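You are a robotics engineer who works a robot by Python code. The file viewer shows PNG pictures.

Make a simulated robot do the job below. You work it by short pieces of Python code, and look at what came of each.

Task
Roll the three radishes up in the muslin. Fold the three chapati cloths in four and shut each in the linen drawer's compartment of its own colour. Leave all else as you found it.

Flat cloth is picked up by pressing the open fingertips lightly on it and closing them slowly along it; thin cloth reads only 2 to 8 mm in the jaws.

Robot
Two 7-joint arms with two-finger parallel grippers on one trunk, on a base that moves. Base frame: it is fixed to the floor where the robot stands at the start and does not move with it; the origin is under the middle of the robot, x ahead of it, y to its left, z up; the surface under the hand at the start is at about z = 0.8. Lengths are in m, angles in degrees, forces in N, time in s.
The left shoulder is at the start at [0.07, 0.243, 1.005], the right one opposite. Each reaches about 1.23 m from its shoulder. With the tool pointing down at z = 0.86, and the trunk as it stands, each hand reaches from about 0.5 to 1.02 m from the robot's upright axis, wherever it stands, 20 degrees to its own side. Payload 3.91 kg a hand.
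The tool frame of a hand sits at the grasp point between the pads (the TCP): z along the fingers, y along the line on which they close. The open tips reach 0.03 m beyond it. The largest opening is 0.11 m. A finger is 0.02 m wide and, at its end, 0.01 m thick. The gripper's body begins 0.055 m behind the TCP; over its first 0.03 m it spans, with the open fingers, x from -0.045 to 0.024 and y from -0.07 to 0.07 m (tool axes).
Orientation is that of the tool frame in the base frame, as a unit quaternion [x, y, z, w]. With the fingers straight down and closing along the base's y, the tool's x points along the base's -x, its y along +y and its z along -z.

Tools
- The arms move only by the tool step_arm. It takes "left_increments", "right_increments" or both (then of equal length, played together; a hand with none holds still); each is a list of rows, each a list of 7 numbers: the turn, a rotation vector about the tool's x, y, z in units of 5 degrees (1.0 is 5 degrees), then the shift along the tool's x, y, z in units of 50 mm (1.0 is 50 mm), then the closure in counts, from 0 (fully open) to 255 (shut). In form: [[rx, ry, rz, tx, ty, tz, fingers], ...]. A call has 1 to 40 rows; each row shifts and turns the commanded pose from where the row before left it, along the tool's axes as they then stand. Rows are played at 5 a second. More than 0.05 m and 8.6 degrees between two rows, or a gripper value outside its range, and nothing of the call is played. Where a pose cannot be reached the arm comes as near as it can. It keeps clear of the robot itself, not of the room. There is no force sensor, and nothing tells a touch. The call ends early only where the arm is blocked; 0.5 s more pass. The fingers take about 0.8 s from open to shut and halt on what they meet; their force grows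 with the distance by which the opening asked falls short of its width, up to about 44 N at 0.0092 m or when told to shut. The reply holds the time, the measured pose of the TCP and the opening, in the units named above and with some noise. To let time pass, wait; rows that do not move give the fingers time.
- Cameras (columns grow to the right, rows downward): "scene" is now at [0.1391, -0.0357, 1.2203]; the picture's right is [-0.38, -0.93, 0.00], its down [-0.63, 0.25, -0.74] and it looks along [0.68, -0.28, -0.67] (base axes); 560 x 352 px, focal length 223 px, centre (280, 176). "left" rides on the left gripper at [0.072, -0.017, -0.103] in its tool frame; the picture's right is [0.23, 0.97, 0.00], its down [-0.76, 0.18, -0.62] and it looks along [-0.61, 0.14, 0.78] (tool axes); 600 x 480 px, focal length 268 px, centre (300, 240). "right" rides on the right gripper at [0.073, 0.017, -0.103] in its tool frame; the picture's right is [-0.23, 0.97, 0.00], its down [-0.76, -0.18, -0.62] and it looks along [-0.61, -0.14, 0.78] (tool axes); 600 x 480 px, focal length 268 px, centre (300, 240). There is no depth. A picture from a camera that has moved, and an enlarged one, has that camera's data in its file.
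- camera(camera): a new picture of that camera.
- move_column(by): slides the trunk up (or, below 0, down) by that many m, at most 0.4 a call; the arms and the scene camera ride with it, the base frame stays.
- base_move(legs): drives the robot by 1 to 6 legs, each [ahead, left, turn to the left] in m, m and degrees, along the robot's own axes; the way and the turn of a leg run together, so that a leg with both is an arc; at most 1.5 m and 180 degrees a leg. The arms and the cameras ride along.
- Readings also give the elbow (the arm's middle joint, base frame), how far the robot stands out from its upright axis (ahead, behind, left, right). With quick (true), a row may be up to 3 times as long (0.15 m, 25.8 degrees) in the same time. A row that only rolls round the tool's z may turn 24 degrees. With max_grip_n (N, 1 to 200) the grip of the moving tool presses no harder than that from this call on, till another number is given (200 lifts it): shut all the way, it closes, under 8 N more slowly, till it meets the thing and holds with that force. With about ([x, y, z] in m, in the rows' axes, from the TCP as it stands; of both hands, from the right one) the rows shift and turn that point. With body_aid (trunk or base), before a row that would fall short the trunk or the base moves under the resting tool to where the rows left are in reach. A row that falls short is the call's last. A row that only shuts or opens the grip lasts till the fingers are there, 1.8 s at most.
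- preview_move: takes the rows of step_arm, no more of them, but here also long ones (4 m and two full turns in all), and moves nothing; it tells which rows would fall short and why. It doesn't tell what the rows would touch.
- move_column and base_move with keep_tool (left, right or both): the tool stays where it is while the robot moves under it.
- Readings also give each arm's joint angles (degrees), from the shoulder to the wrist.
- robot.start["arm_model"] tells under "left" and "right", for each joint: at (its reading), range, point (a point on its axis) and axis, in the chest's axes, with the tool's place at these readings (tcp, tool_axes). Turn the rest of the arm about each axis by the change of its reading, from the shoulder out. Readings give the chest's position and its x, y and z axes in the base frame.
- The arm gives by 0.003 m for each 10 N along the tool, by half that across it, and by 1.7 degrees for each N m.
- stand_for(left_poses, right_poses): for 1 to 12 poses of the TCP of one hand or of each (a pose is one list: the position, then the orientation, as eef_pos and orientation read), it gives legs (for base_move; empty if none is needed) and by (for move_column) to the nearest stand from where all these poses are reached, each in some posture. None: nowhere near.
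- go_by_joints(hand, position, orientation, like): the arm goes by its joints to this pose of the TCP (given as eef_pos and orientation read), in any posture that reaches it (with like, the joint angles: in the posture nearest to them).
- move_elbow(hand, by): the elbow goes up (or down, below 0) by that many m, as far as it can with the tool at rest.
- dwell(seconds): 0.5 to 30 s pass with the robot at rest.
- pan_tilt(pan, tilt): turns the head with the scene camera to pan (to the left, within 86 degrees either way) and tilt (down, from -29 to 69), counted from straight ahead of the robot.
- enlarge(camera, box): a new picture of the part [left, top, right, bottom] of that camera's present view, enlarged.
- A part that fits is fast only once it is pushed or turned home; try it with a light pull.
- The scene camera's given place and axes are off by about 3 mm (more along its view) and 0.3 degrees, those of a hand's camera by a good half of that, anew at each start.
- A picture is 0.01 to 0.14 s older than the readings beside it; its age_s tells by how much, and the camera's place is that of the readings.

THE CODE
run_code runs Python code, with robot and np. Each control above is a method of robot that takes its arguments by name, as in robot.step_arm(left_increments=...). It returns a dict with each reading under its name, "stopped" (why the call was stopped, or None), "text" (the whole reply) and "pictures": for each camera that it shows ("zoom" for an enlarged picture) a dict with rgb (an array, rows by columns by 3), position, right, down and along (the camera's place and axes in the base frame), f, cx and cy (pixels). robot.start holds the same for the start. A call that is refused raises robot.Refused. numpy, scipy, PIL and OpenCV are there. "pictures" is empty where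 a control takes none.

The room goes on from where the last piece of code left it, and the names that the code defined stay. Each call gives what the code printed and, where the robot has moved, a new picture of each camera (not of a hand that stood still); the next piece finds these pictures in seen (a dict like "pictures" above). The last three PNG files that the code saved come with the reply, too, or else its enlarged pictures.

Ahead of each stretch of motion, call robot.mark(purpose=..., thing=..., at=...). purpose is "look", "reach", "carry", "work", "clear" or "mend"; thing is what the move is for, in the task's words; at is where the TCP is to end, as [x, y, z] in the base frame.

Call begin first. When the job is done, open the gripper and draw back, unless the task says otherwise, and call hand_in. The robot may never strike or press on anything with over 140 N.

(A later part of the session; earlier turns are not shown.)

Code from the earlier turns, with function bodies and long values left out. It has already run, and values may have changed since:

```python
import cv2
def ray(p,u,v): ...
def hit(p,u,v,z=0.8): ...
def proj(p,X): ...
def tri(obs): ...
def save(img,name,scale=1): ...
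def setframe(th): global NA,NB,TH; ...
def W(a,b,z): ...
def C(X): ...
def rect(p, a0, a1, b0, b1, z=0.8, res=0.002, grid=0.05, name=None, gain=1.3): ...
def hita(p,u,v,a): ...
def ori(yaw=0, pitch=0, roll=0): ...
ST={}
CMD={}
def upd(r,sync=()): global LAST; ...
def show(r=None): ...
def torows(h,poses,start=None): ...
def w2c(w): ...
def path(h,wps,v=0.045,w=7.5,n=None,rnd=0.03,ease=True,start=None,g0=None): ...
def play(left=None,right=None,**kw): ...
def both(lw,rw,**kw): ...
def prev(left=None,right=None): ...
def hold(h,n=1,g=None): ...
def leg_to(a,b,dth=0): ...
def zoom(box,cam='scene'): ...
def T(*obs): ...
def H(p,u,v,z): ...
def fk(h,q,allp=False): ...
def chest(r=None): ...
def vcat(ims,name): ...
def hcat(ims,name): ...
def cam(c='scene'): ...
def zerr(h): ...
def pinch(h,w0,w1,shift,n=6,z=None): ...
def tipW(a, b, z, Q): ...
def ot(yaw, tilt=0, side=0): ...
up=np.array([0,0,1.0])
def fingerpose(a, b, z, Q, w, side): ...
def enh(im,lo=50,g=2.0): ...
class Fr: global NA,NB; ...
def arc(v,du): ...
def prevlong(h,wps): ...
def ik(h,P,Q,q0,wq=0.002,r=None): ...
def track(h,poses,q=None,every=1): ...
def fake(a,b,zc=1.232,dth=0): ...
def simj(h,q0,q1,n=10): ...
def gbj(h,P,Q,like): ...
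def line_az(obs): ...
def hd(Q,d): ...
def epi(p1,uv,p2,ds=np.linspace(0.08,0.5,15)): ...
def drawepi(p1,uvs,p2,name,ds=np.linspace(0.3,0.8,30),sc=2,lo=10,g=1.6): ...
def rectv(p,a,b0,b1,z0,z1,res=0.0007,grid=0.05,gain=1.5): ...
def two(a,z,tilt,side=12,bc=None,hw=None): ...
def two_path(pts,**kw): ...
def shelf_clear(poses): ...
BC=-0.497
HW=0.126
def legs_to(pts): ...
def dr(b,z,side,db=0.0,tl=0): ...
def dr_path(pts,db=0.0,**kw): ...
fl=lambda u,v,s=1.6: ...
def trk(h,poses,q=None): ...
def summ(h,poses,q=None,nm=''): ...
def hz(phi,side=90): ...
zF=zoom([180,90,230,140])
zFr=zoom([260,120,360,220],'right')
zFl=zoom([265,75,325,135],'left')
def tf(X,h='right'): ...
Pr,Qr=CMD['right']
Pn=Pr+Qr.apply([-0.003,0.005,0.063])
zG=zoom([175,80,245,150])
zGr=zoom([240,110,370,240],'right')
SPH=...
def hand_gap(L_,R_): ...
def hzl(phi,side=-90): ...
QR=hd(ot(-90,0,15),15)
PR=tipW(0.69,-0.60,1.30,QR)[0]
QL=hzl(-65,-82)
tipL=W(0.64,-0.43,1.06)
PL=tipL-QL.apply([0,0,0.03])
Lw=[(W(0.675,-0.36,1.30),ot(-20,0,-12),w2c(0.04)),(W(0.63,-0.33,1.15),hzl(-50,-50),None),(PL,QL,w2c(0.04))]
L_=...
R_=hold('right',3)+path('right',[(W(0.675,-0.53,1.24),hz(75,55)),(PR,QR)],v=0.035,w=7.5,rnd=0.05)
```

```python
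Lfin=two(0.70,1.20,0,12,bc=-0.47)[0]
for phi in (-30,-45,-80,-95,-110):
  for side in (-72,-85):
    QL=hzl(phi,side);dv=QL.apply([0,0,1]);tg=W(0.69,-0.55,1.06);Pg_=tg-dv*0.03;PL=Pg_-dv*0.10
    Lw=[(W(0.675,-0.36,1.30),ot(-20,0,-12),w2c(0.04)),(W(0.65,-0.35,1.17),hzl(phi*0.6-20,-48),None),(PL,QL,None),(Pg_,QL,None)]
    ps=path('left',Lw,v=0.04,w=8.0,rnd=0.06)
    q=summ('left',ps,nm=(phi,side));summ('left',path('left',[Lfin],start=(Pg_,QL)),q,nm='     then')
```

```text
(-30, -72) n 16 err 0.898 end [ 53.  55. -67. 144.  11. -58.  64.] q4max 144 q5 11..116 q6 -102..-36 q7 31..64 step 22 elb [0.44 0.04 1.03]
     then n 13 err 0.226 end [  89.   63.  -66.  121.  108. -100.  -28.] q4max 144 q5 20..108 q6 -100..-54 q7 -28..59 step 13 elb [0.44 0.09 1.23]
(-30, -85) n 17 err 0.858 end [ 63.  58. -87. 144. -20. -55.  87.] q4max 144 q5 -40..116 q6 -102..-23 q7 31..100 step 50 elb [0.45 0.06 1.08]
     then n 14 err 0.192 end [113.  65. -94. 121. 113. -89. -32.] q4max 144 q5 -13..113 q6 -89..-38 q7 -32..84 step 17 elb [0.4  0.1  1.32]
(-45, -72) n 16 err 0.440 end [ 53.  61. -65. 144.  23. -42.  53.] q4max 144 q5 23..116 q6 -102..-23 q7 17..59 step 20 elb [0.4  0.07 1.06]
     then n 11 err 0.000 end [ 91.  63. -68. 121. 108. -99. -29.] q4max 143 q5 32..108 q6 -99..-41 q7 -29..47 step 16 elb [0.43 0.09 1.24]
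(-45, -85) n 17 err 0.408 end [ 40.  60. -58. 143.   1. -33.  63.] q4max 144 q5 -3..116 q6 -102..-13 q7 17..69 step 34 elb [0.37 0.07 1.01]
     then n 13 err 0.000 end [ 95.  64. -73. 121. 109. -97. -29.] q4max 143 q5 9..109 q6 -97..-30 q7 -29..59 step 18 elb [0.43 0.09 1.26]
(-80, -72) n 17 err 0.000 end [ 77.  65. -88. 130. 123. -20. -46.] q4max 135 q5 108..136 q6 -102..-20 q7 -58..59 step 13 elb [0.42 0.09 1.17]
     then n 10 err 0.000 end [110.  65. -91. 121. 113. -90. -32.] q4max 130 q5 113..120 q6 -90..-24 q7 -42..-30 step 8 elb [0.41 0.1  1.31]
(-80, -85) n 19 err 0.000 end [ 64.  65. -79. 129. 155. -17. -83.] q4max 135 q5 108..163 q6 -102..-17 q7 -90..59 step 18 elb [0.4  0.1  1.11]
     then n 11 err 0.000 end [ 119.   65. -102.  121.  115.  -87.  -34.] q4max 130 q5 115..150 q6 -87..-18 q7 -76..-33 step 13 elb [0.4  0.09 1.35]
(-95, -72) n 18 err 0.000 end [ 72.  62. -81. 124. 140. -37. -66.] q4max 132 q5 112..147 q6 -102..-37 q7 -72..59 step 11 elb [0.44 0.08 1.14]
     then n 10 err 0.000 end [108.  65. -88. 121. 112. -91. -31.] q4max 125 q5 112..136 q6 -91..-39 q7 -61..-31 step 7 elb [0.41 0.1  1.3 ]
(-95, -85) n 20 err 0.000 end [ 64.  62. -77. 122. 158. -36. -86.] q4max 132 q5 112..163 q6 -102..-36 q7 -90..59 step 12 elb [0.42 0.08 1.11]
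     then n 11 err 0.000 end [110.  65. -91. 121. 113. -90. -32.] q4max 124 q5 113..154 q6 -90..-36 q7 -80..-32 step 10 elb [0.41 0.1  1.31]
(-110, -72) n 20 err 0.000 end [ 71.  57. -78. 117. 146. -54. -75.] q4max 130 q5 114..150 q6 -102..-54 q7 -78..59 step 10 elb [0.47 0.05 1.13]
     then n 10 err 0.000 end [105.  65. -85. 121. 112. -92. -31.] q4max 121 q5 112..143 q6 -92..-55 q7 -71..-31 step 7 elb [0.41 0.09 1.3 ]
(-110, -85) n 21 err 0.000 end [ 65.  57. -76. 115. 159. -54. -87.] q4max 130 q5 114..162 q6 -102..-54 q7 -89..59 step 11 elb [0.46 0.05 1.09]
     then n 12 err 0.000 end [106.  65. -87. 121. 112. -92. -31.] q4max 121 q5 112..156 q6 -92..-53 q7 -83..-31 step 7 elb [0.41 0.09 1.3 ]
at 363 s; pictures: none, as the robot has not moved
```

```python
QR=ot(-90,0,12);PR=tipW(0.69,-0.60,1.30,QR)[0]
QL=hzl(-93,-78);PL=W(0.695,-0.42,1.07)-QL.apply([0,0,0.03])
Lw=[(W(0.675,-0.36,1.30),ot(-22,0,-12),w2c(0.04)),(W(0.675,-0.34,1.17),hzl(-72,-46),None),(PL,QL,w2c(0.04))]
L_=[(CMD['left'][0]+up*0.001,CMD['left'][1],w2c(0.04)),(CMD['left'][0]+up*0.002,CMD['left'][1],w2c(0.04))]+path('left',Lw,v=0.04,w=8.0,rnd=0.06,g0=w2c(0.04))
R_=hold('right',3)+path('right',[(W(0.675,-0.53,1.24),hz(72,55)),(PR,QR)],v=0.035,w=7.5,rnd=0.05)
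summ('left',L_);summ('right',R_);print(hand_gap(L_,R_).min(),shelf_clear(L_),shelf_clear(R_))
if min(shelf_clear(L_),shelf_clear(R_))>=0.02:
    robot.mark(purpose='reach',thing='blue chapati cloth',at=[float(x) for x in W(0.69,-0.52,1.07)])
    play(L_,R_);show()
    zH=zoom([200,20,340,200]);save(enh(zH['rgb'],10,1.5),'a.png',2)
```

```text
n 18 err 0.000 end [ 67.  74. -76. 120. 157. -47. -84.] q4max 130 q5 110..157 q6 -104..-44 q7 -84..64 step 13 elb [0.34 0.13 1.16]
 n 15 err 0.000 end [104.  31. -73. 112. -68.  95.  -4.] q4max 133 q5 -157..-68 q6 44..95 q7 -4..49 step 13 elb [ 0.62 -1.12  1.36]
0.096 0.053 0.033
left abz [ 0.6948 -0.3912  1.0759] err [-0.0017 -0.0005 -0.0003] 0.2deg w 0.0404 q [67.3, 74.7, -76.9, 121.4, 158.0, -46.4, -85.3] elb [0.3264 0.1263 1.1677]
right abz [ 0.6902 -0.6062  1.33  ] err [0.0002 0.     0.0007] 0.5deg w 0.0016 q [108.1, 32.1, -76.8, 113.2, -65.7, 91.6, -4.1] elb [ 0.6074 -1.1276  1.3889]
t 366.6 stopped None base [-0.0833, -0.6328, -16.0] trunk [-0.674, 0.266]
at 367 s; pictures: scene, right, left, a.png
```

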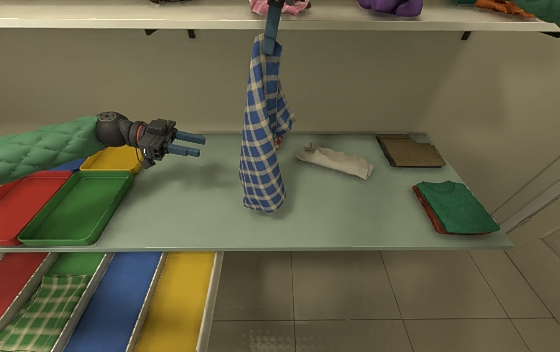

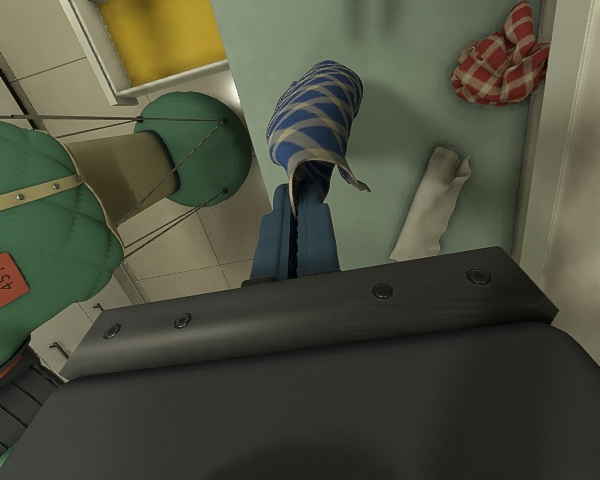

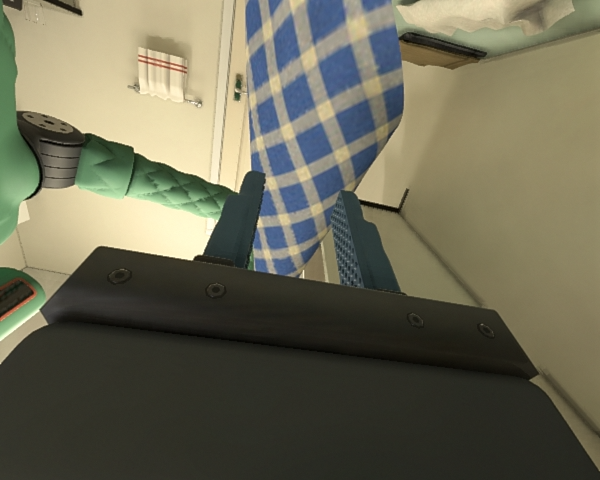

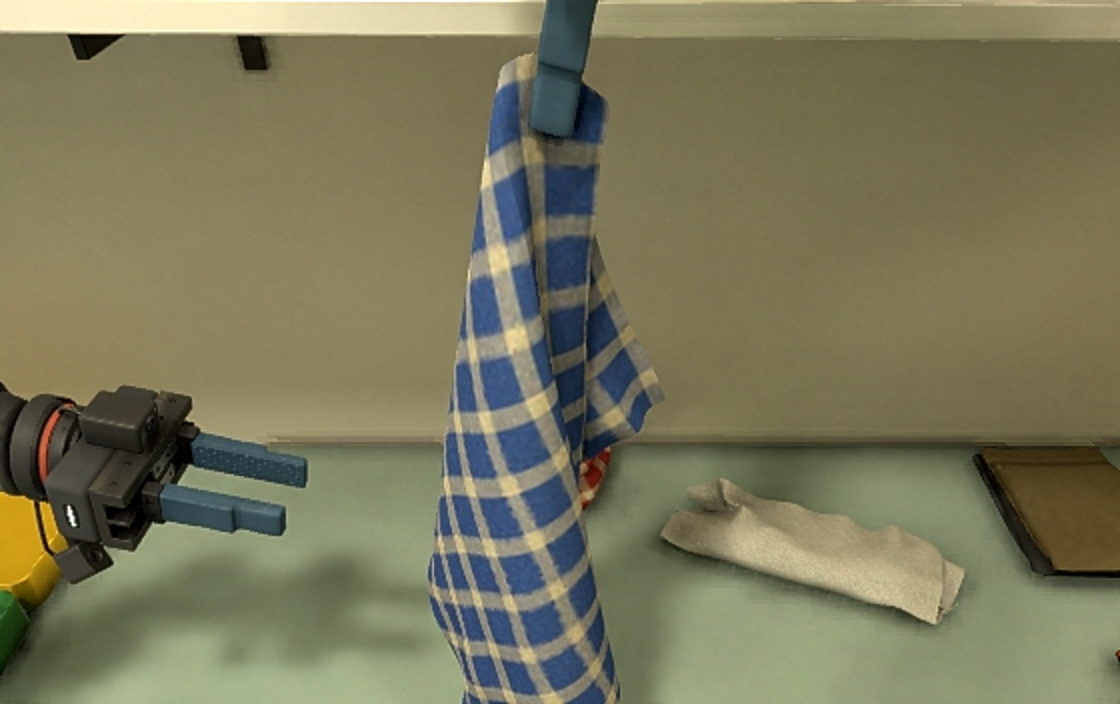

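```python
zH=zoom([255,75,315,150]);zHr=zoom([270,120,390,220],'right');s=cam('scene')
hcat([enh(zH['rgb'],10,1.6),enh(zHr['rgb'],10,1.8)],'a.png');save(s['rgb'],'s.png',2)
```

```text
at 371 s; pictures: a.png, s.png
```

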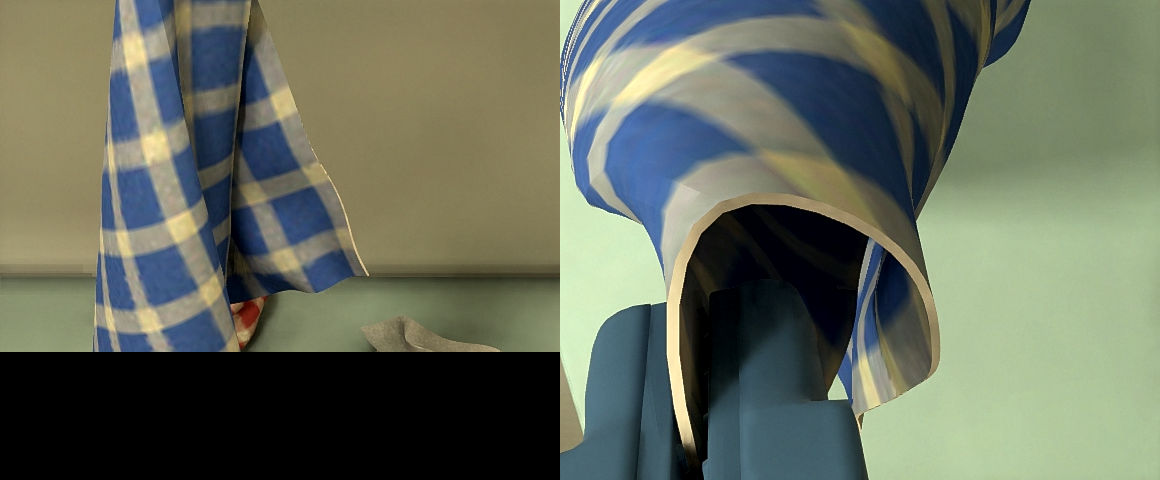

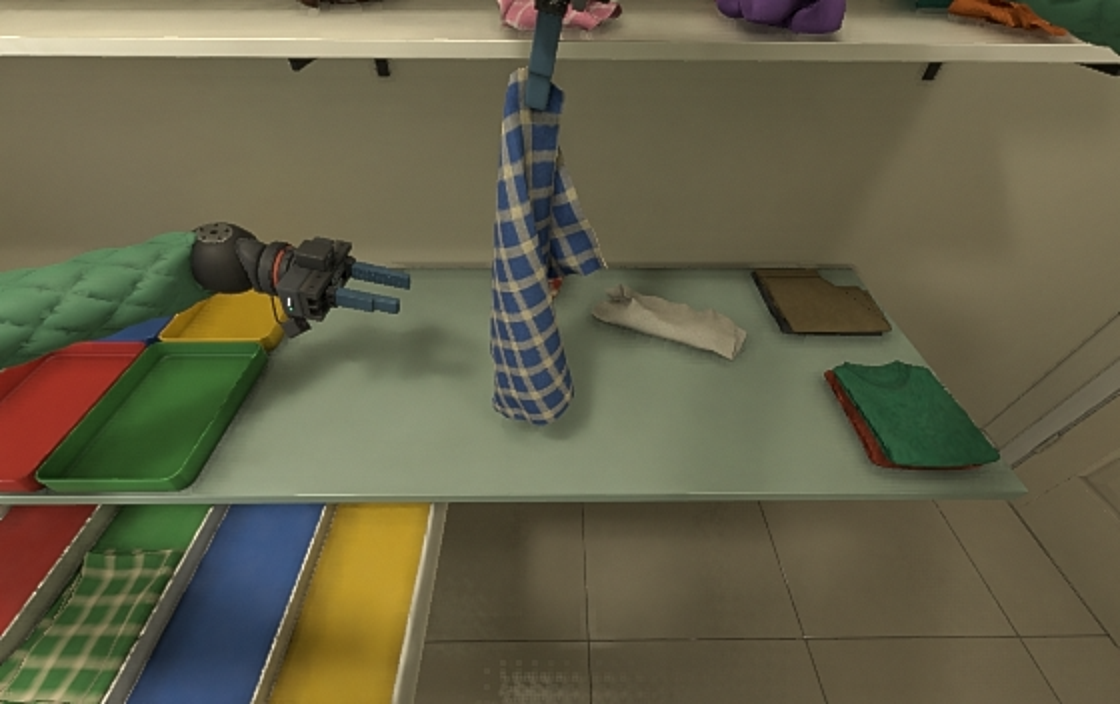

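```python
K1=T((zH,369,275),(zHr,301,430));T((zH,333,190),(zHr,372,375))
drawepi(zH,[(369,275),(333,190),(315,292),(240,302)],zHr,'a.png',ds=np.linspace(0.45,0.8,30),g=1.8)
print(C(ST['right'][0]+ST['right'][1].apply([0,0,0.03])))
print(H(s,535/2,424/2,0.8),H(s,535/2,424/2,0.85))
```

```text
[ 0.7013 -0.6841  1.1139] [array([-4.3,  1.7]), array([2.6, 8.4])]
[ 0.7208 -0.6618  1.1528] [array([-8.1,  3. ]), array([ 5.2, 18. ])]
[ 0.6901 -0.5998  1.3007]
[ 0.6866 -0.5834  0.8   ] [ 0.6509 -0.5866  0.85  ]
at 371 s; pictures: a.png
```

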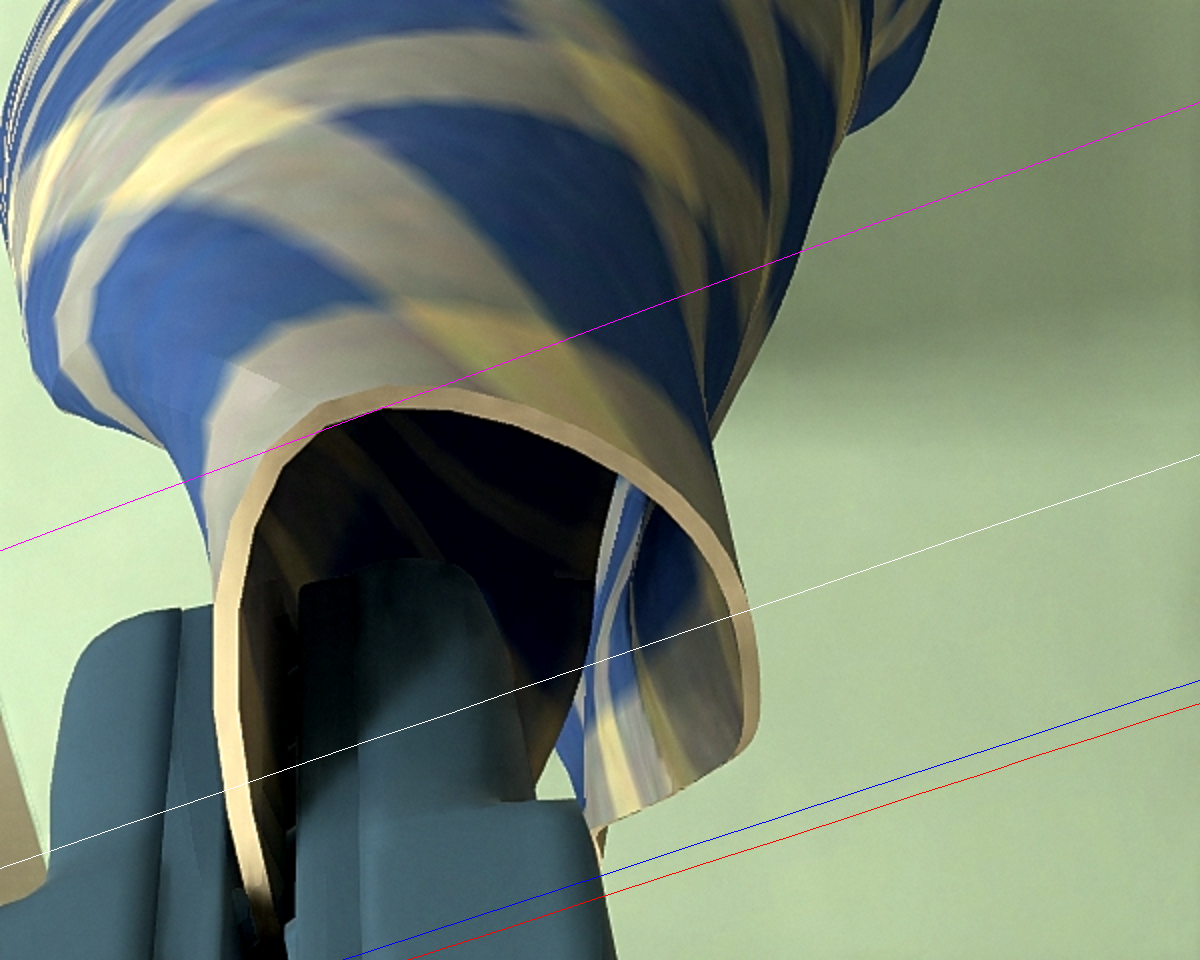

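```python
QR=ot(60,0,12);PR=CMD['right'][0]
R_=path('right',[(None,ot(-15,0,12)),(None,QR)],w=8.3)
QL=hzl(-122,-82);tipL=W(0.775,-0.448,1.125);PL=tipL-QL.apply([0,0,0.03])
L_=path('left',[(PL,QL)],n=len(R_)-4);L_=hold('left',4)+L_
summ('left',L_);summ('right',R_);print(hand_gap(L_,R_).min(),shelf_clear(L_),shelf_clear(R_));prev(L_,R_)
```

```text
n 20 err 0.000 end [ 74.  54. -76.  97. 162. -81. -86.] q4max 120 q5 157..162 q6 -81..-47 q7 -86..-84 step 2 elb [0.49 0.04 1.14]
 n 20 err 0.000 end [  94.   28.  -61.  112.  -73.  104. -151.] q4max 112 q5 -73..-66 q6 92..104 q7 -151..-10 step 8 elb [ 0.65 -1.09  1.28]
0.232 0.095 0.033
every row is in reach
at 373 s; pictures: scene
```

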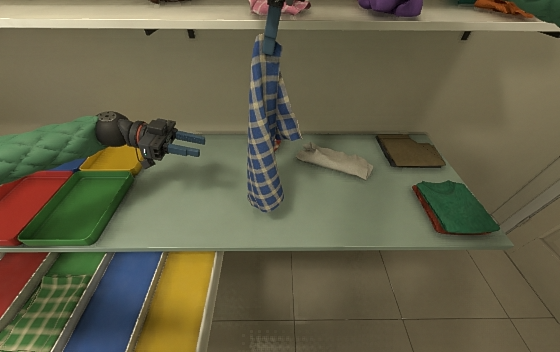

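```python
robot.mark(purpose='reach',thing='blue chapati cloth',at=[float(x) for x in W(0.73,-0.51,1.125)])
play(L_,R_);show()
zH=zoom([200,40,320,200]);save(enh(zH['rgb'],10,1.5),'a.png',2)
```

```text
left abz [ 0.7896 -0.4245  1.1298] err [-0.0011 -0.0017  0.0006] 0.2deg w 0.0404 q [59.9, 51.8, -55.1, 99.2, 153.3, -83.9, -76.8] elb [0.4763 0.0235 1.0661]
right abz [ 0.6901 -0.6051  1.3303] err [0.0001 0.0011 0.001 ] 0.1deg w 0.0016 q [97.4, 28.4, -63.7, 113.3, -71.7, 102.1, -149.9] elb [ 0.6414 -1.1     1.3058]
t 377.1 stopped None base [-0.0833, -0.6329, -16.0] trunk [-0.674, 0.266]
at 377 s; pictures: scene, right, left, a.png
```

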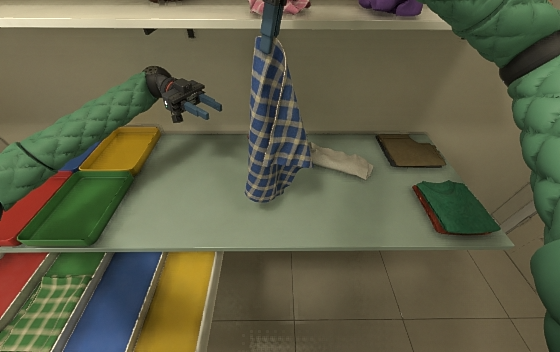

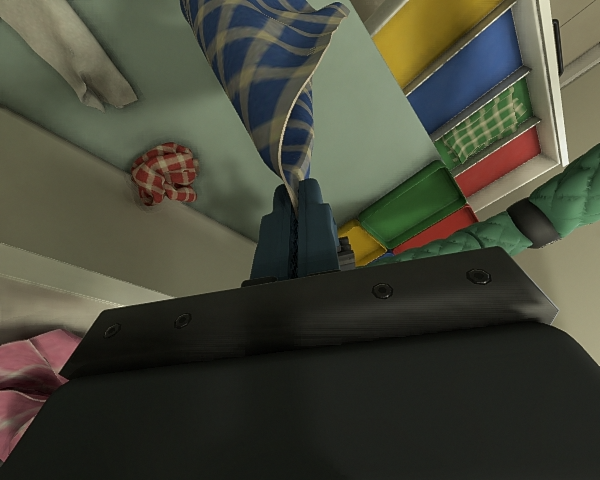

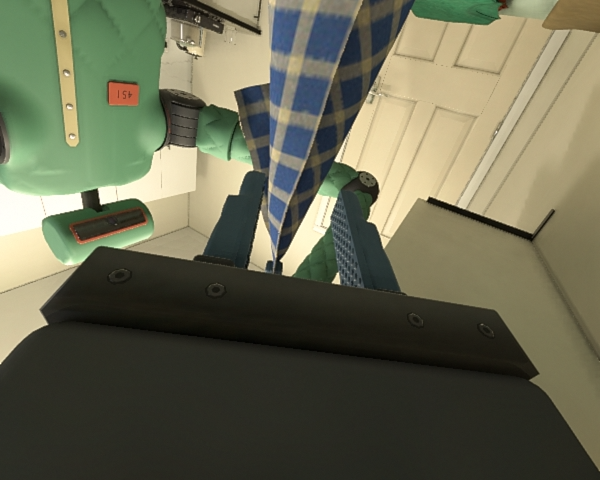

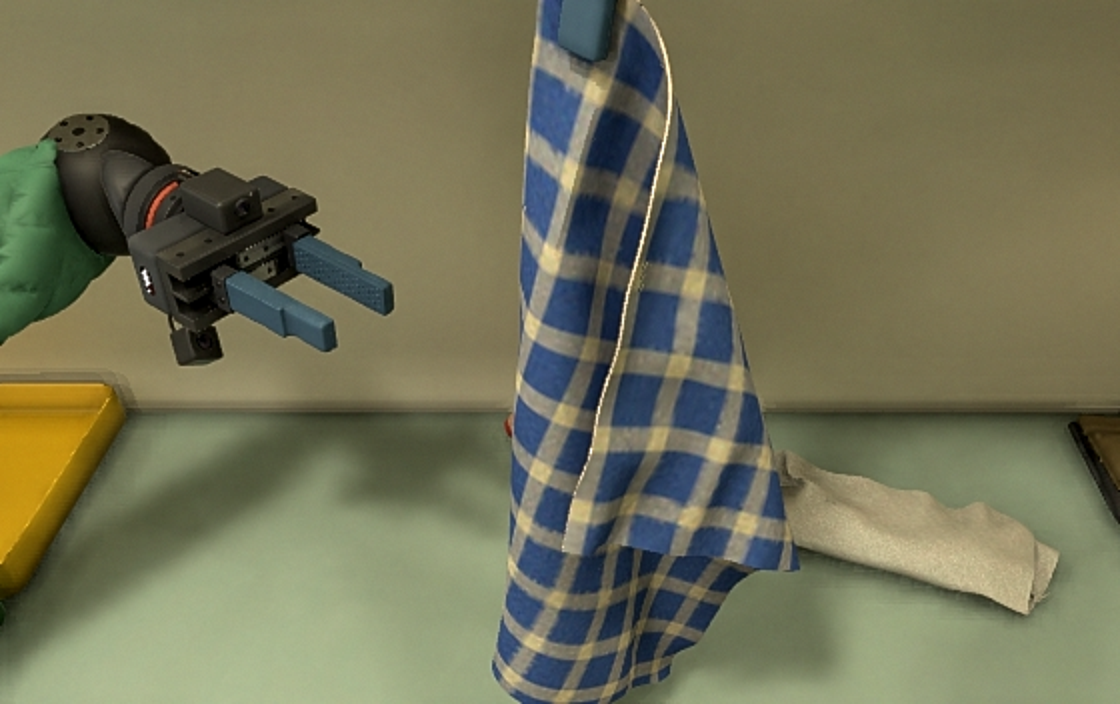

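```python
s=cam('scene');l=cam('left');rr=cam('right')
zH=zoom([200,40,320,200]);save(enh(zH['rgb'],10,1.5),'a.png',2);hcat([l['rgb'],enh(rr['rgb'],10,1.5)],'b.png')
```

```text
at 382 s; pictures: a.png, b.png
```

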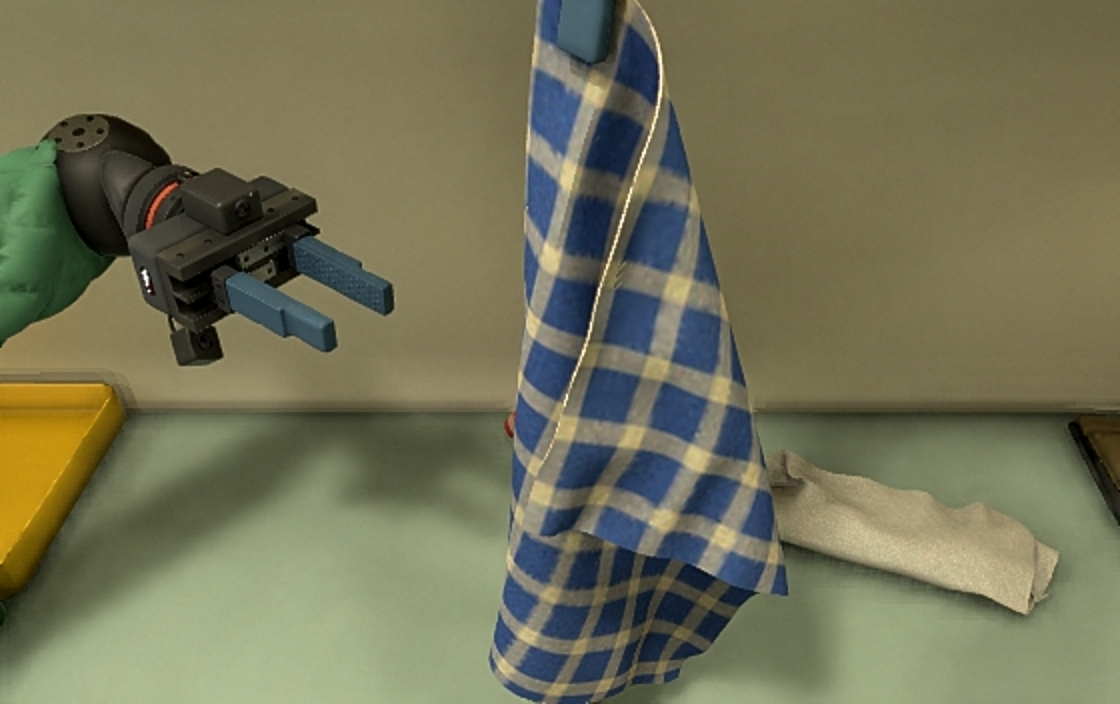

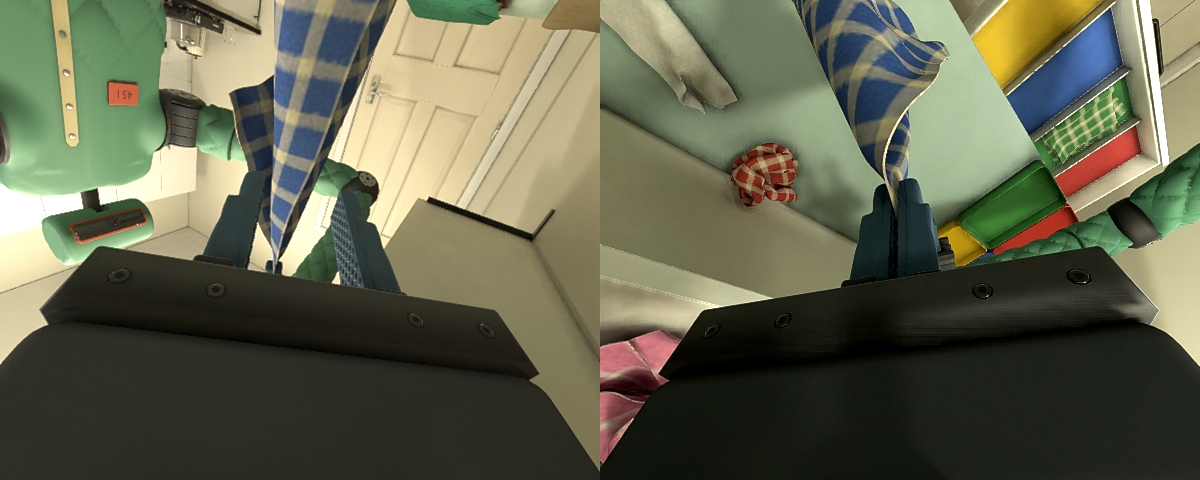

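```python
import time
ims=[];ser=[]
for i in range(4):
    a_=zoom([235,135,305,185]);b_=zoom([210,65,300,140],'left');c_=zoom([280,10,370,85],'right');ser.append((a_,b_,c_))
    ims.append(np.hstack([cv2.resize(enh(a_['rgb'],10,1.5),(420,264)),cv2.resize(enh(b_['rgb'],10,1.3),(330,264)),cv2.resize(enh(c_['rgb'],10,1.6),(330,264))]))
save(np.vstack(ims),'a.png')
```

```text
at 383 s; pictures: a.png
```

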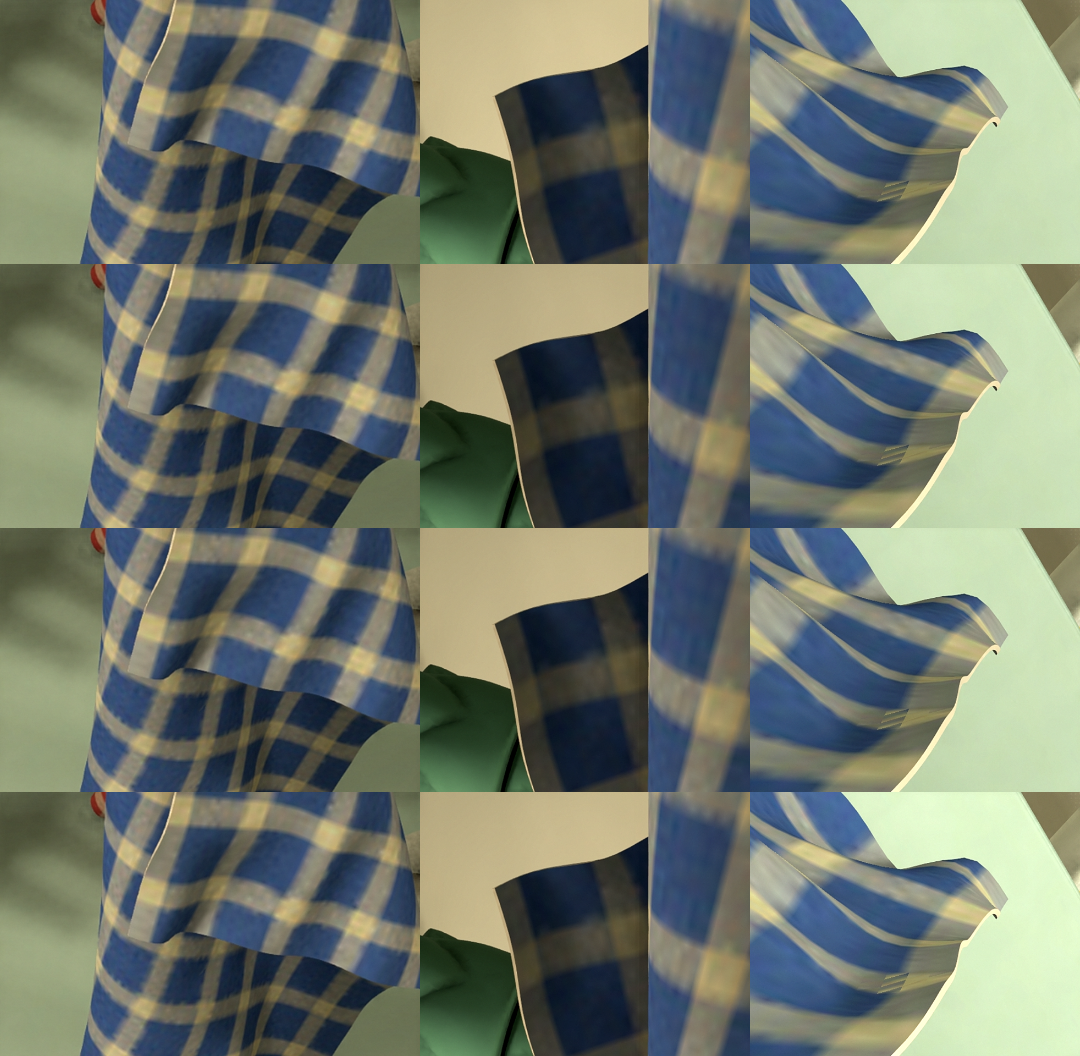

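```python
a_,b_,c_=ser[-1];sa=560/420;sb=600/330
K1=T((a_,128*sa,143*sa),(b_,75*sb,97*sb),(c_,246*sb,126*sb))
K1b=T((a_,128*sa,143*sa),(b_,75*sb,97*sb))
h1=T((a_,167*sa,150*sa),(b_,108*sb,78*sb))
h2=T((a_,200*sa,142*sa),(b_,185*sb,64*sb))
e1=T((a_,150*sa,97*sa),(b_,97*sb,155*sb))
x1=T((a_,232*sa,108*sa),(b_,200*sb,140*sb))
for X in (h1,h2,x1): print(np.degrees(np.arctan2(*(K1b-X)[1::-1])))
save(enh(zoom([225,60,335,215])['rgb'],10,1.5),'a.png',2)
```

```text
[ 0.6131 -0.5664  1.0971] [array([-5.6,  2.3]), array([17.8,  6.1]), array([ 8.5, -6.5])]
[ 0.6103 -0.5674  1.0983] [array([-3.2,  5.4]), array([ 9.1, 10.6])]
[ 0.6101 -0.5833  1.0927] [array([-5.2,  9.2]), array([14.4, 17.9])]
[ 0.6271 -0.5972  1.0832] [array([-3.3,  6.6]), array([ 9.3, 13.4])]
[ 0.6158 -0.5766  1.1156] [array([-6.8, 14.6]), array([19.8, 26.4])]
[ 0.6256 -0.6123  1.1045] [array([-2.5,  6.4]), array([ 7. , 11.4])]
89.1151043671229
119.34071970733335
108.86352958455973
at 383 s; pictures: a.png
```

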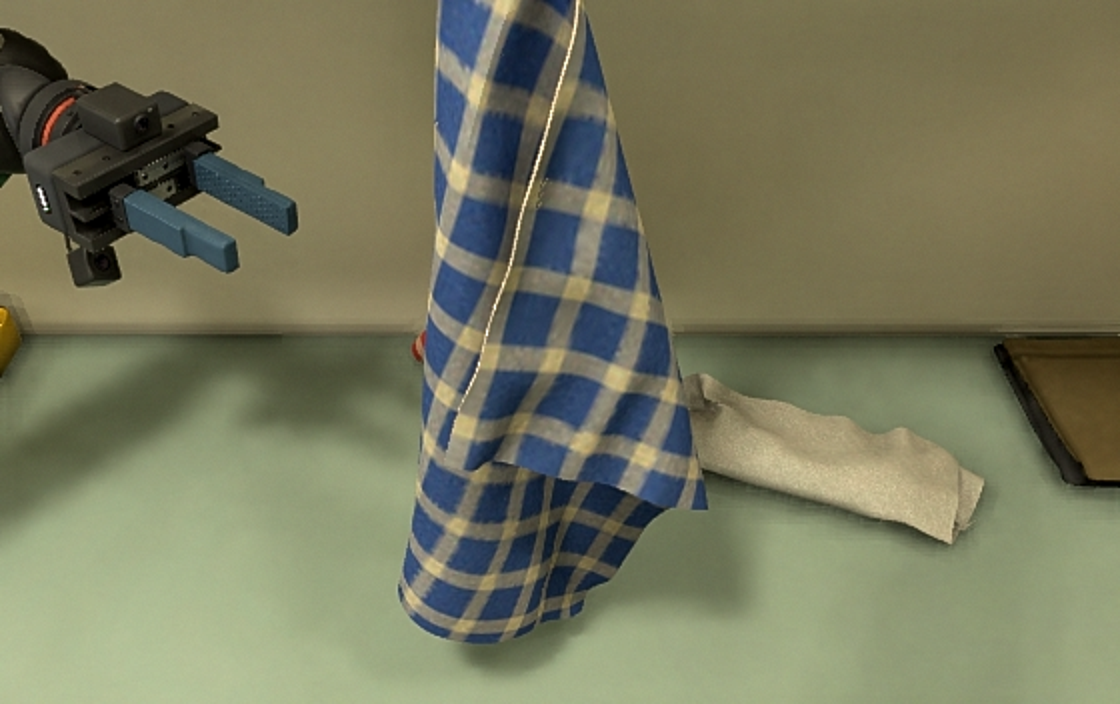

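```python
K1=np.array([0.611,-0.567,1.097])
for phi,side in [(-85,-80),(-92,-80),(-92,-86),(-100,-82)]:
    QL=hzl(phi,side);dv=QL.apply([0,0,1]);Pg_=W(*K1)+dv*0.022+up*0.012-dv*0.03;PL=Pg_-dv*0.07
    ps=path('left',[(PL,QL),(Pg_,QL)],v=0.04)
    q=summ('left',ps,nm=(phi,side));summ('left',path('left',[two(0.70,1.20,0,12,bc=-0.47)[0]],start=(Pg_,QL)),q,nm='     then')
```

```text
(-85, -80) n 8 err 0.000 end [ 63.  64. -72. 138. 119. -19. -42.] q4max 138 q5 119..152 q6 -78..-19 q7 -76..-42 step 12 elb [0.41 0.09 1.11]
     then n 11 err 0.000 end [ 97.  64. -76. 121. 110. -96. -30.] q4max 138 q5 110..118 q6 -96..-23 q7 -39..-28 step 8 elb [0.42 0.09 1.27]
(-92, -80) n 8 err 0.000 end [ 58.  62. -66. 135. 129. -28. -53.] q4max 135 q5 129..152 q6 -79..-28 q7 -76..-53 step 10 elb [0.41 0.08 1.09]
     then n 11 err 0.000 end [ 95.  64. -73. 121. 109. -97. -29.] q4max 135 q5 109..127 q6 -97..-31 q7 -49..-29 step 7 elb [0.43 0.09 1.26]
(-92, -86) n 8 err 0.000 end [ 54.  61. -63. 135. 138. -26. -64.] q4max 135 q5 138..153 q6 -79..-26 q7 -76..-64 step 10 elb [0.4  0.08 1.07]
     then n 11 err 0.000 end [ 96.  64. -74. 121. 110. -97. -29.] q4max 135 q5 110..135 q6 -97..-28 q7 -58..-29 step 8 elb [0.43 0.09 1.26]
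(-100, -82) n 8 err 0.000 end [ 55.  59. -62. 132. 138. -37. -62.] q4max 132 q5 138..153 q6 -80..-37 q7 -76..-62 step 8 elb [0.42 0.07 1.06]
     then n 11 err 0.000 end [ 93.  64. -71. 121. 109. -98. -29.] q4max 132 q5 109..135 q6 -98..-39 q7 -58..-29 step 7 elb [0.43 0.09 1.25]
at 383 s; pictures: none, as the robot has not moved
```

```python
QL=hzl(-88,-86);dv=QL.apply([0,0,1]);Pg_=W(*K1)+dv*0.022+up*0.012-dv*0.03;PL=Pg_-dv*0.06
robot.mark(purpose='reach',thing='blue chapati cloth',at=[float(x) for x in Pg_])
play(path('left',[(PL-dv*0.025+NA*0.02,hzl(-93,-85)),(PL,QL)],v=0.04));show()
a_=zoom([215,125,305,190]);b_=zoom([230,100,380,220],'left')
hcat([enh(a_['rgb'],10,1.5),enh(b_['rgb'],10,1.4)],'a.png')
```

```text
left abz [ 0.6078 -0.5007  1.1148] err [-0.0008 -0.0015  0.0011] 0.2deg w 0.0404 q [42.3, 68.9, -50.4, 137.4, 142.0, -28.3, -66.8] elb [0.3259 0.1104 1.0772]
right abz [ 0.6898 -0.6063  1.329 ] err [-0.0002 -0.0001 -0.0003] 0.1deg w 0.0016 q [97.2, 28.4, -63.8, 113.1, -71.9, 102.1, -150.1] elb [ 0.6437 -1.0976  1.306 ]
t 385.0 stopped None base [-0.0833, -0.6329, -16.0] trunk [-0.674, 0.266]
at 385 s; pictures: scene, left, a.png
```

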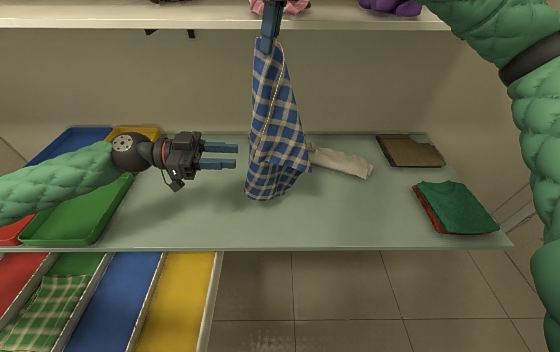

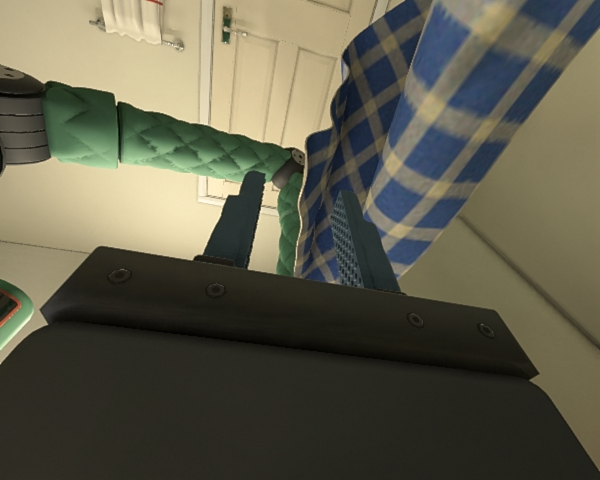

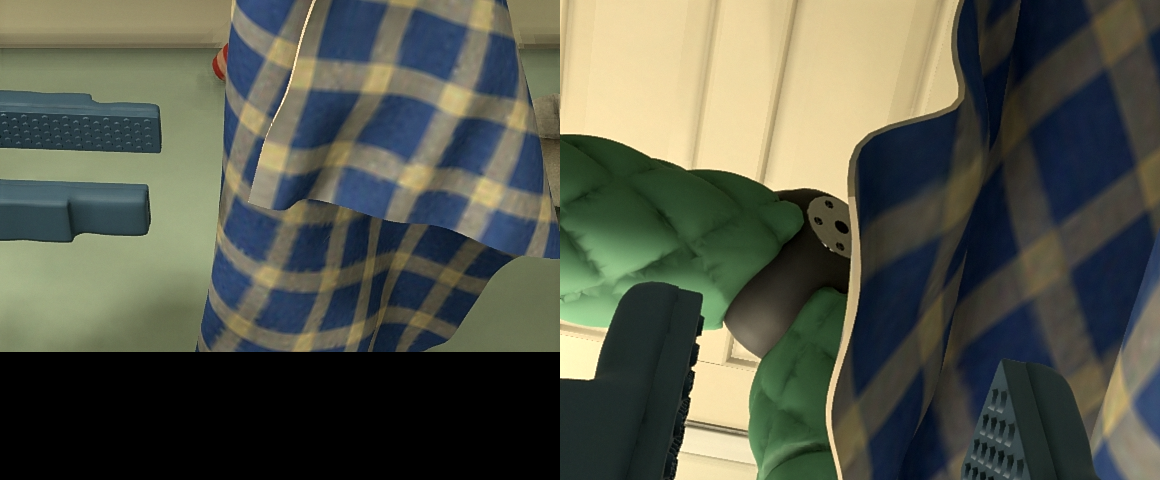

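```python
for o in [[(a_,249,203),(b_,291,165)],[(a_,280,209),(b_,305,138)],[(a_,310,200),(b_,400,103)],[(a_,268,135),(b_,295,265)]]:
    X=T(*o);print('   tool',tf(X,'left'))
for sg in (-1,1):
    print(proj(a_,ST['left'][0]+ST['left'][1].apply([0.01,sg*0.0202,0.03])),proj(b_,ST['left'][0]+ST['left'][1].apply([0.01,sg*0.0202,0.03])))
```

```text
[ 0.6094 -0.5682  1.0955] [array([2.2, 7.6]), array([ 9.3, 19.5])]
   tool [ 0.0145 -0.0009  0.0687]
[ 0.6112 -0.5805  1.0925] [array([1.2, 4.1]), array([ 4.8, 10. ])]
   tool [0.0167 0.0004 0.0813]
[ 0.627  -0.592   1.0848] [array([0.5, 1.7]), array([1.8, 4.1])]
   tool [0.0235 0.0157 0.0938]
[ 0.6182 -0.5792  1.1193] [array([ 6.9, 18.5]), array([17.3, 41.8])]
   tool [-0.01    0.0075  0.0783]
[153.3114 231.842 ] [156.3421 285.2836]
[162.4656 167.1151] [444.285  348.0006]
at 385 s; pictures: none, as the robot has not moved
```

```python
Pl,Ql=CMD['left'];Pn=Pl+Ql.apply([0.004,0.003,0.063])
robot.mark(purpose='reach',thing='blue chapati cloth',at=[float(x) for x in Pn])
L_=path('left',[(Pn,Ql,w2c(0.04))],v=0.022)
L_+=[(Pn+Ql.apply([0,-0.0003*i,0.0004*i]),Ql,w2c(w)) for i,w in enumerate((0.028,0.016,0.004,0,0),1)]
play(L_);show()
a_=zoom([215,125,305,190]);b_=zoom([230,100,380,220],'left')
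hcat([enh(a_['rgb'],10,1.5),enh(b_['rgb'],10,1.4)],'a.png')
Lf,Rf=two(0.60,1.235,0,10)
Lw=[(tipW(0.61,-0.52,1.14,hzl(-90,-66))),(tipW(0.605,-0.43,1.20,hzl(-90,-38))),Lf]
Rw=[(tipW(0.66,-0.61,1.29,ot(10,0,11))),(tipW(0.63,-0.62,1.265,ot(-40,0,10))),Rf]
L_,R_=both(Lw,Rw,v=0.04,w=8.3,rnd=0.06)
summ('left',L_);summ('right',R_);print(hand_gap(L_,R_).min(),shelf_clear(L_),shelf_clear(R_))
print([round(float(np.linalg.norm(P+Q.apply([0,0,.02])-P2-Q2.apply([0,0,.02]))),3) for (P,Q,_),(P2,Q2,_) in zip(L_,R_)])
```

```text
left abz [ 0.6112 -0.5652  1.1058] err [-0.0012 -0.0015  0.0006] 0.3deg w 0.002 q [51.1, 61.9, -61.4, 137.4, 130.5, -21.8, -56.8] elb [0.3919 0.0753 1.0659]
right abz [ 0.689  -0.6067  1.3298] err [-0.001  -0.0004  0.0005] 0.2deg w 0.0016 q [97.8, 28.6, -64.3, 113.1, -71.5, 101.6, -150.2] elb [ 0.6449 -1.1008  1.3087]
t 388.2 stopped None base [-0.0833, -0.6329, -16.0] trunk [-0.674, 0.266]
 n 20 err 0.000 end [  96.   65.  -66.  131.  116. -101.  -18.] q4max 137 q5 116..129 q6 -101..-24 q7 -54..-18 step 5 elb [0.42 0.1  1.27]
 n 20 err 0.000 end [111.  37. -83. 127. -66.  85.   2.] q4max 127 q5 -72..-66 q6 85..101 q7 -147..2 step 8 elb [ 0.58 -1.16  1.4 ]
0.149 0.12 0.047
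[0.215, 0.208, 0.202, 0.197, 0.194, 0.192, 0.191, 0.191, 0.192, 0.195, 0.2, 0.205, 0.211, 0.218, 0.224, 0.23, 0.237, 0.244, 0.252, 0.255]
at 388 s; pictures: scene, left, a.png
```

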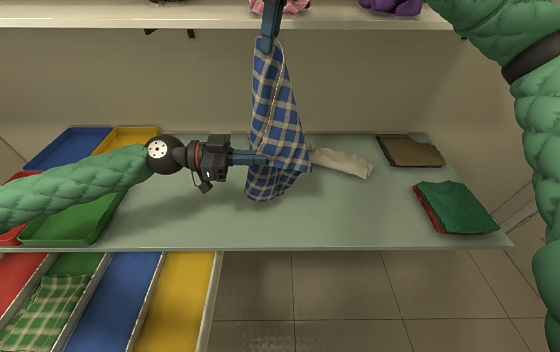

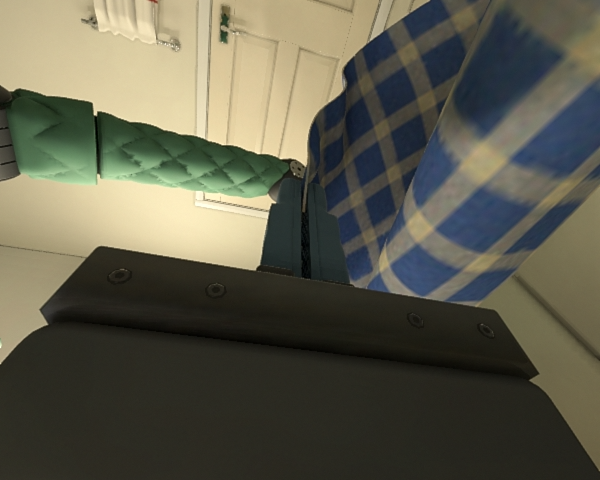

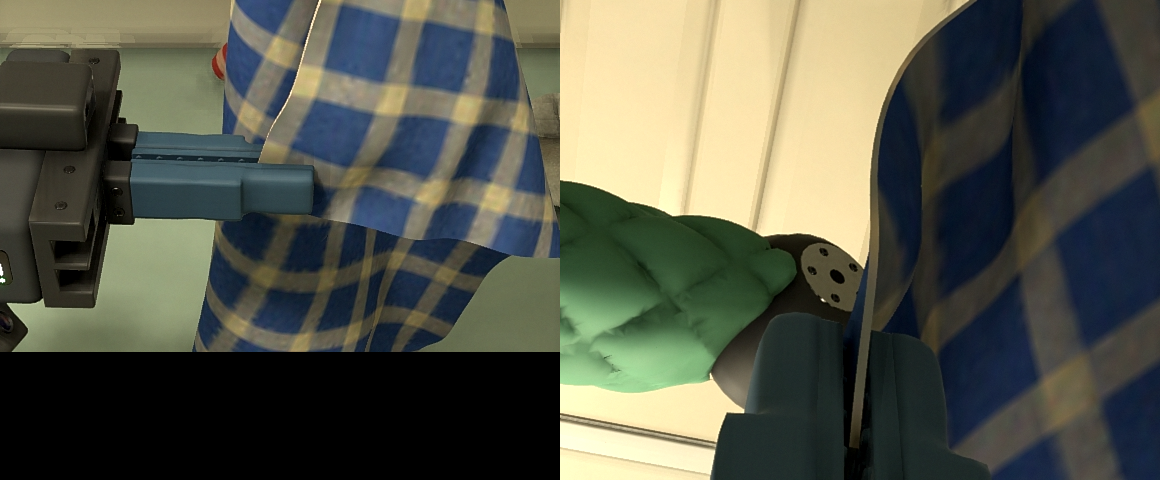

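```python
SL,SR=12,3
def two(a,z,tilt,hw=None):
    hw=HW if hw is None else hw
    return tipW(a,BC+hw,z,ot(-90,tilt,-SL)),tipW(a,BC-hw,z,ot(-90,tilt,SR))
Lf,Rf=two(0.60,1.235,0)
Lw[-1]=Lf;Rw[-1]=Rf
L_,R_=both(Lw,Rw,v=0.04,w=8.3,rnd=0.06)
summ('left',L_);summ('right',R_);print(hand_gap(L_,R_).min(),shelf_clear(L_),shelf_clear(R_))
robot.mark(purpose='work',thing='blue chapati cloth',at=[float(x) for x in Lf[0]])
play(L_,R_);show()
zH=zoom([130,30,330,260]);save(enh(zH['rgb'],10,1.5),'a.png',2)
```

```text
n 20 err 0.000 end [ 96.  66. -66. 131. 116. -99. -19.] q4max 137 q5 116..129 q6 -99..-24 q7 -54..-19 step 4 elb [0.41 0.1  1.26]
 n 20 err 0.000 end [113.  34. -85. 125. -65.  90.   3.] q4max 125 q5 -72..-65 q6 90..101 q7 -147..3 step 8 elb [ 0.59 -1.13  1.42]
0.134 0.12 0.047
left abz [ 0.5974 -0.3666  1.2628] err [-0.0026 -0.0018 -0.0015] 0.5deg w 0.002 q [95.9, 66.5, -65.0, 132.6, 116.7, -98.7, -18.0] elb [0.4015 0.0989 1.2693]
right abz [ 0.5992 -0.6261  1.2668] err [-0.0008 -0.0015  0.0018] 0.1deg w 0.0016 q [113.4, 33.3, -84.9, 125.8, -64.2, 89.6, 3.9] elb [ 0.5918 -1.1393  1.4183]
t 392.9 stopped None base [-0.0833, -0.6329, -16.0] trunk [-0.674, 0.266]
at 393 s; pictures: scene, right, left, a.png
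```

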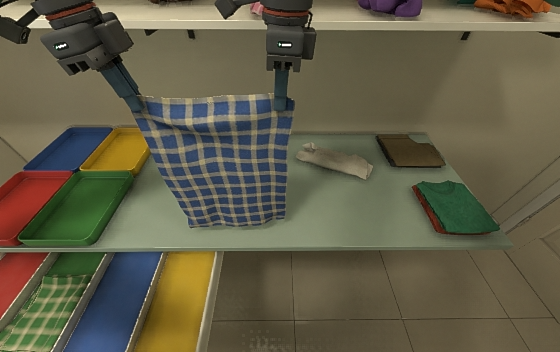

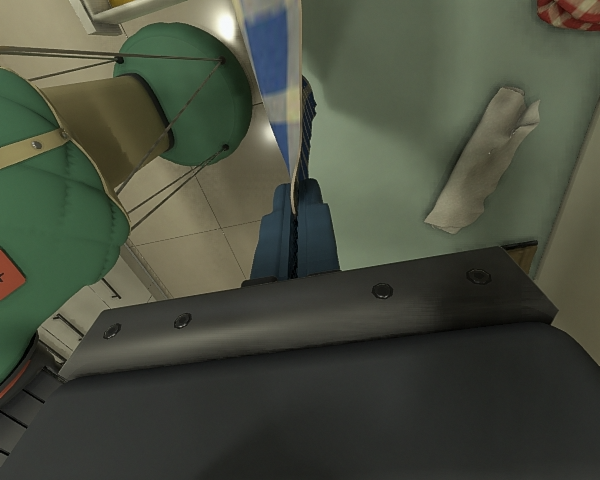

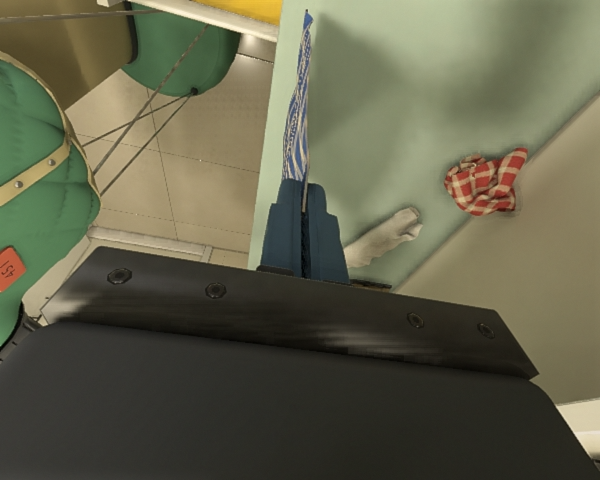

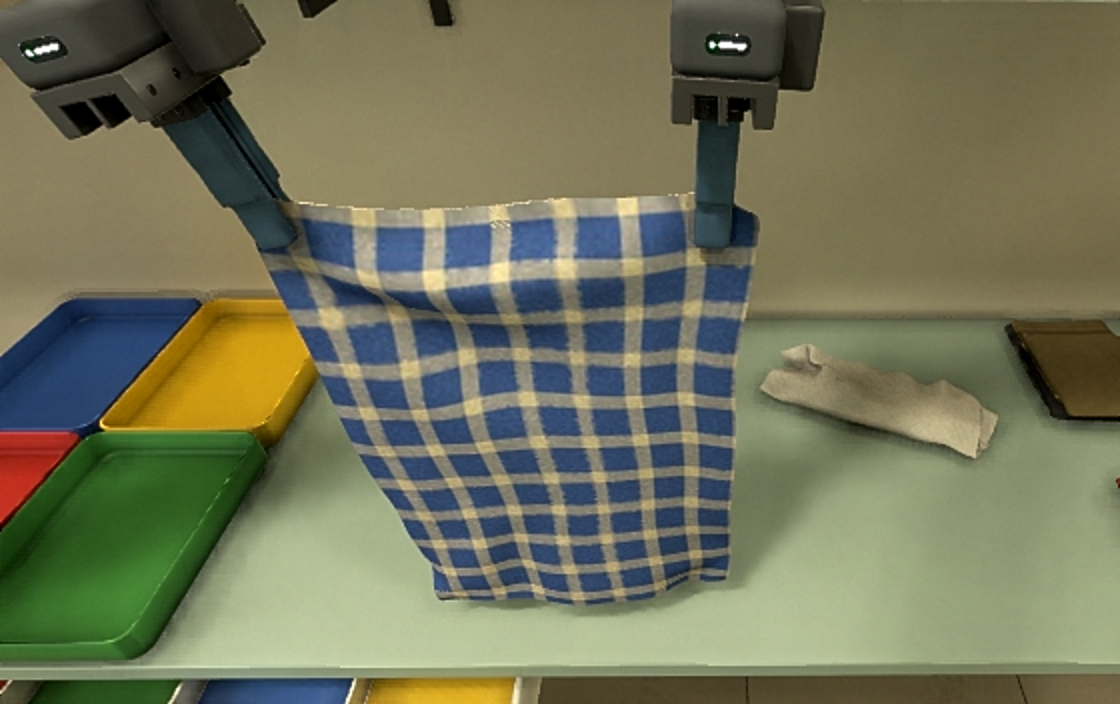

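```python
zH=zoom([110,70,330,245]);l=cam('left')
rectv(zH,0.60,-0.70,-0.28,0.78,1.30,res=0.0007).save('a.png')
zl=zoom([270,0,340,60],'left');save(zl['rgb'],'b.png')
```

```text
at 395 s; pictures: a.png, b.png
```

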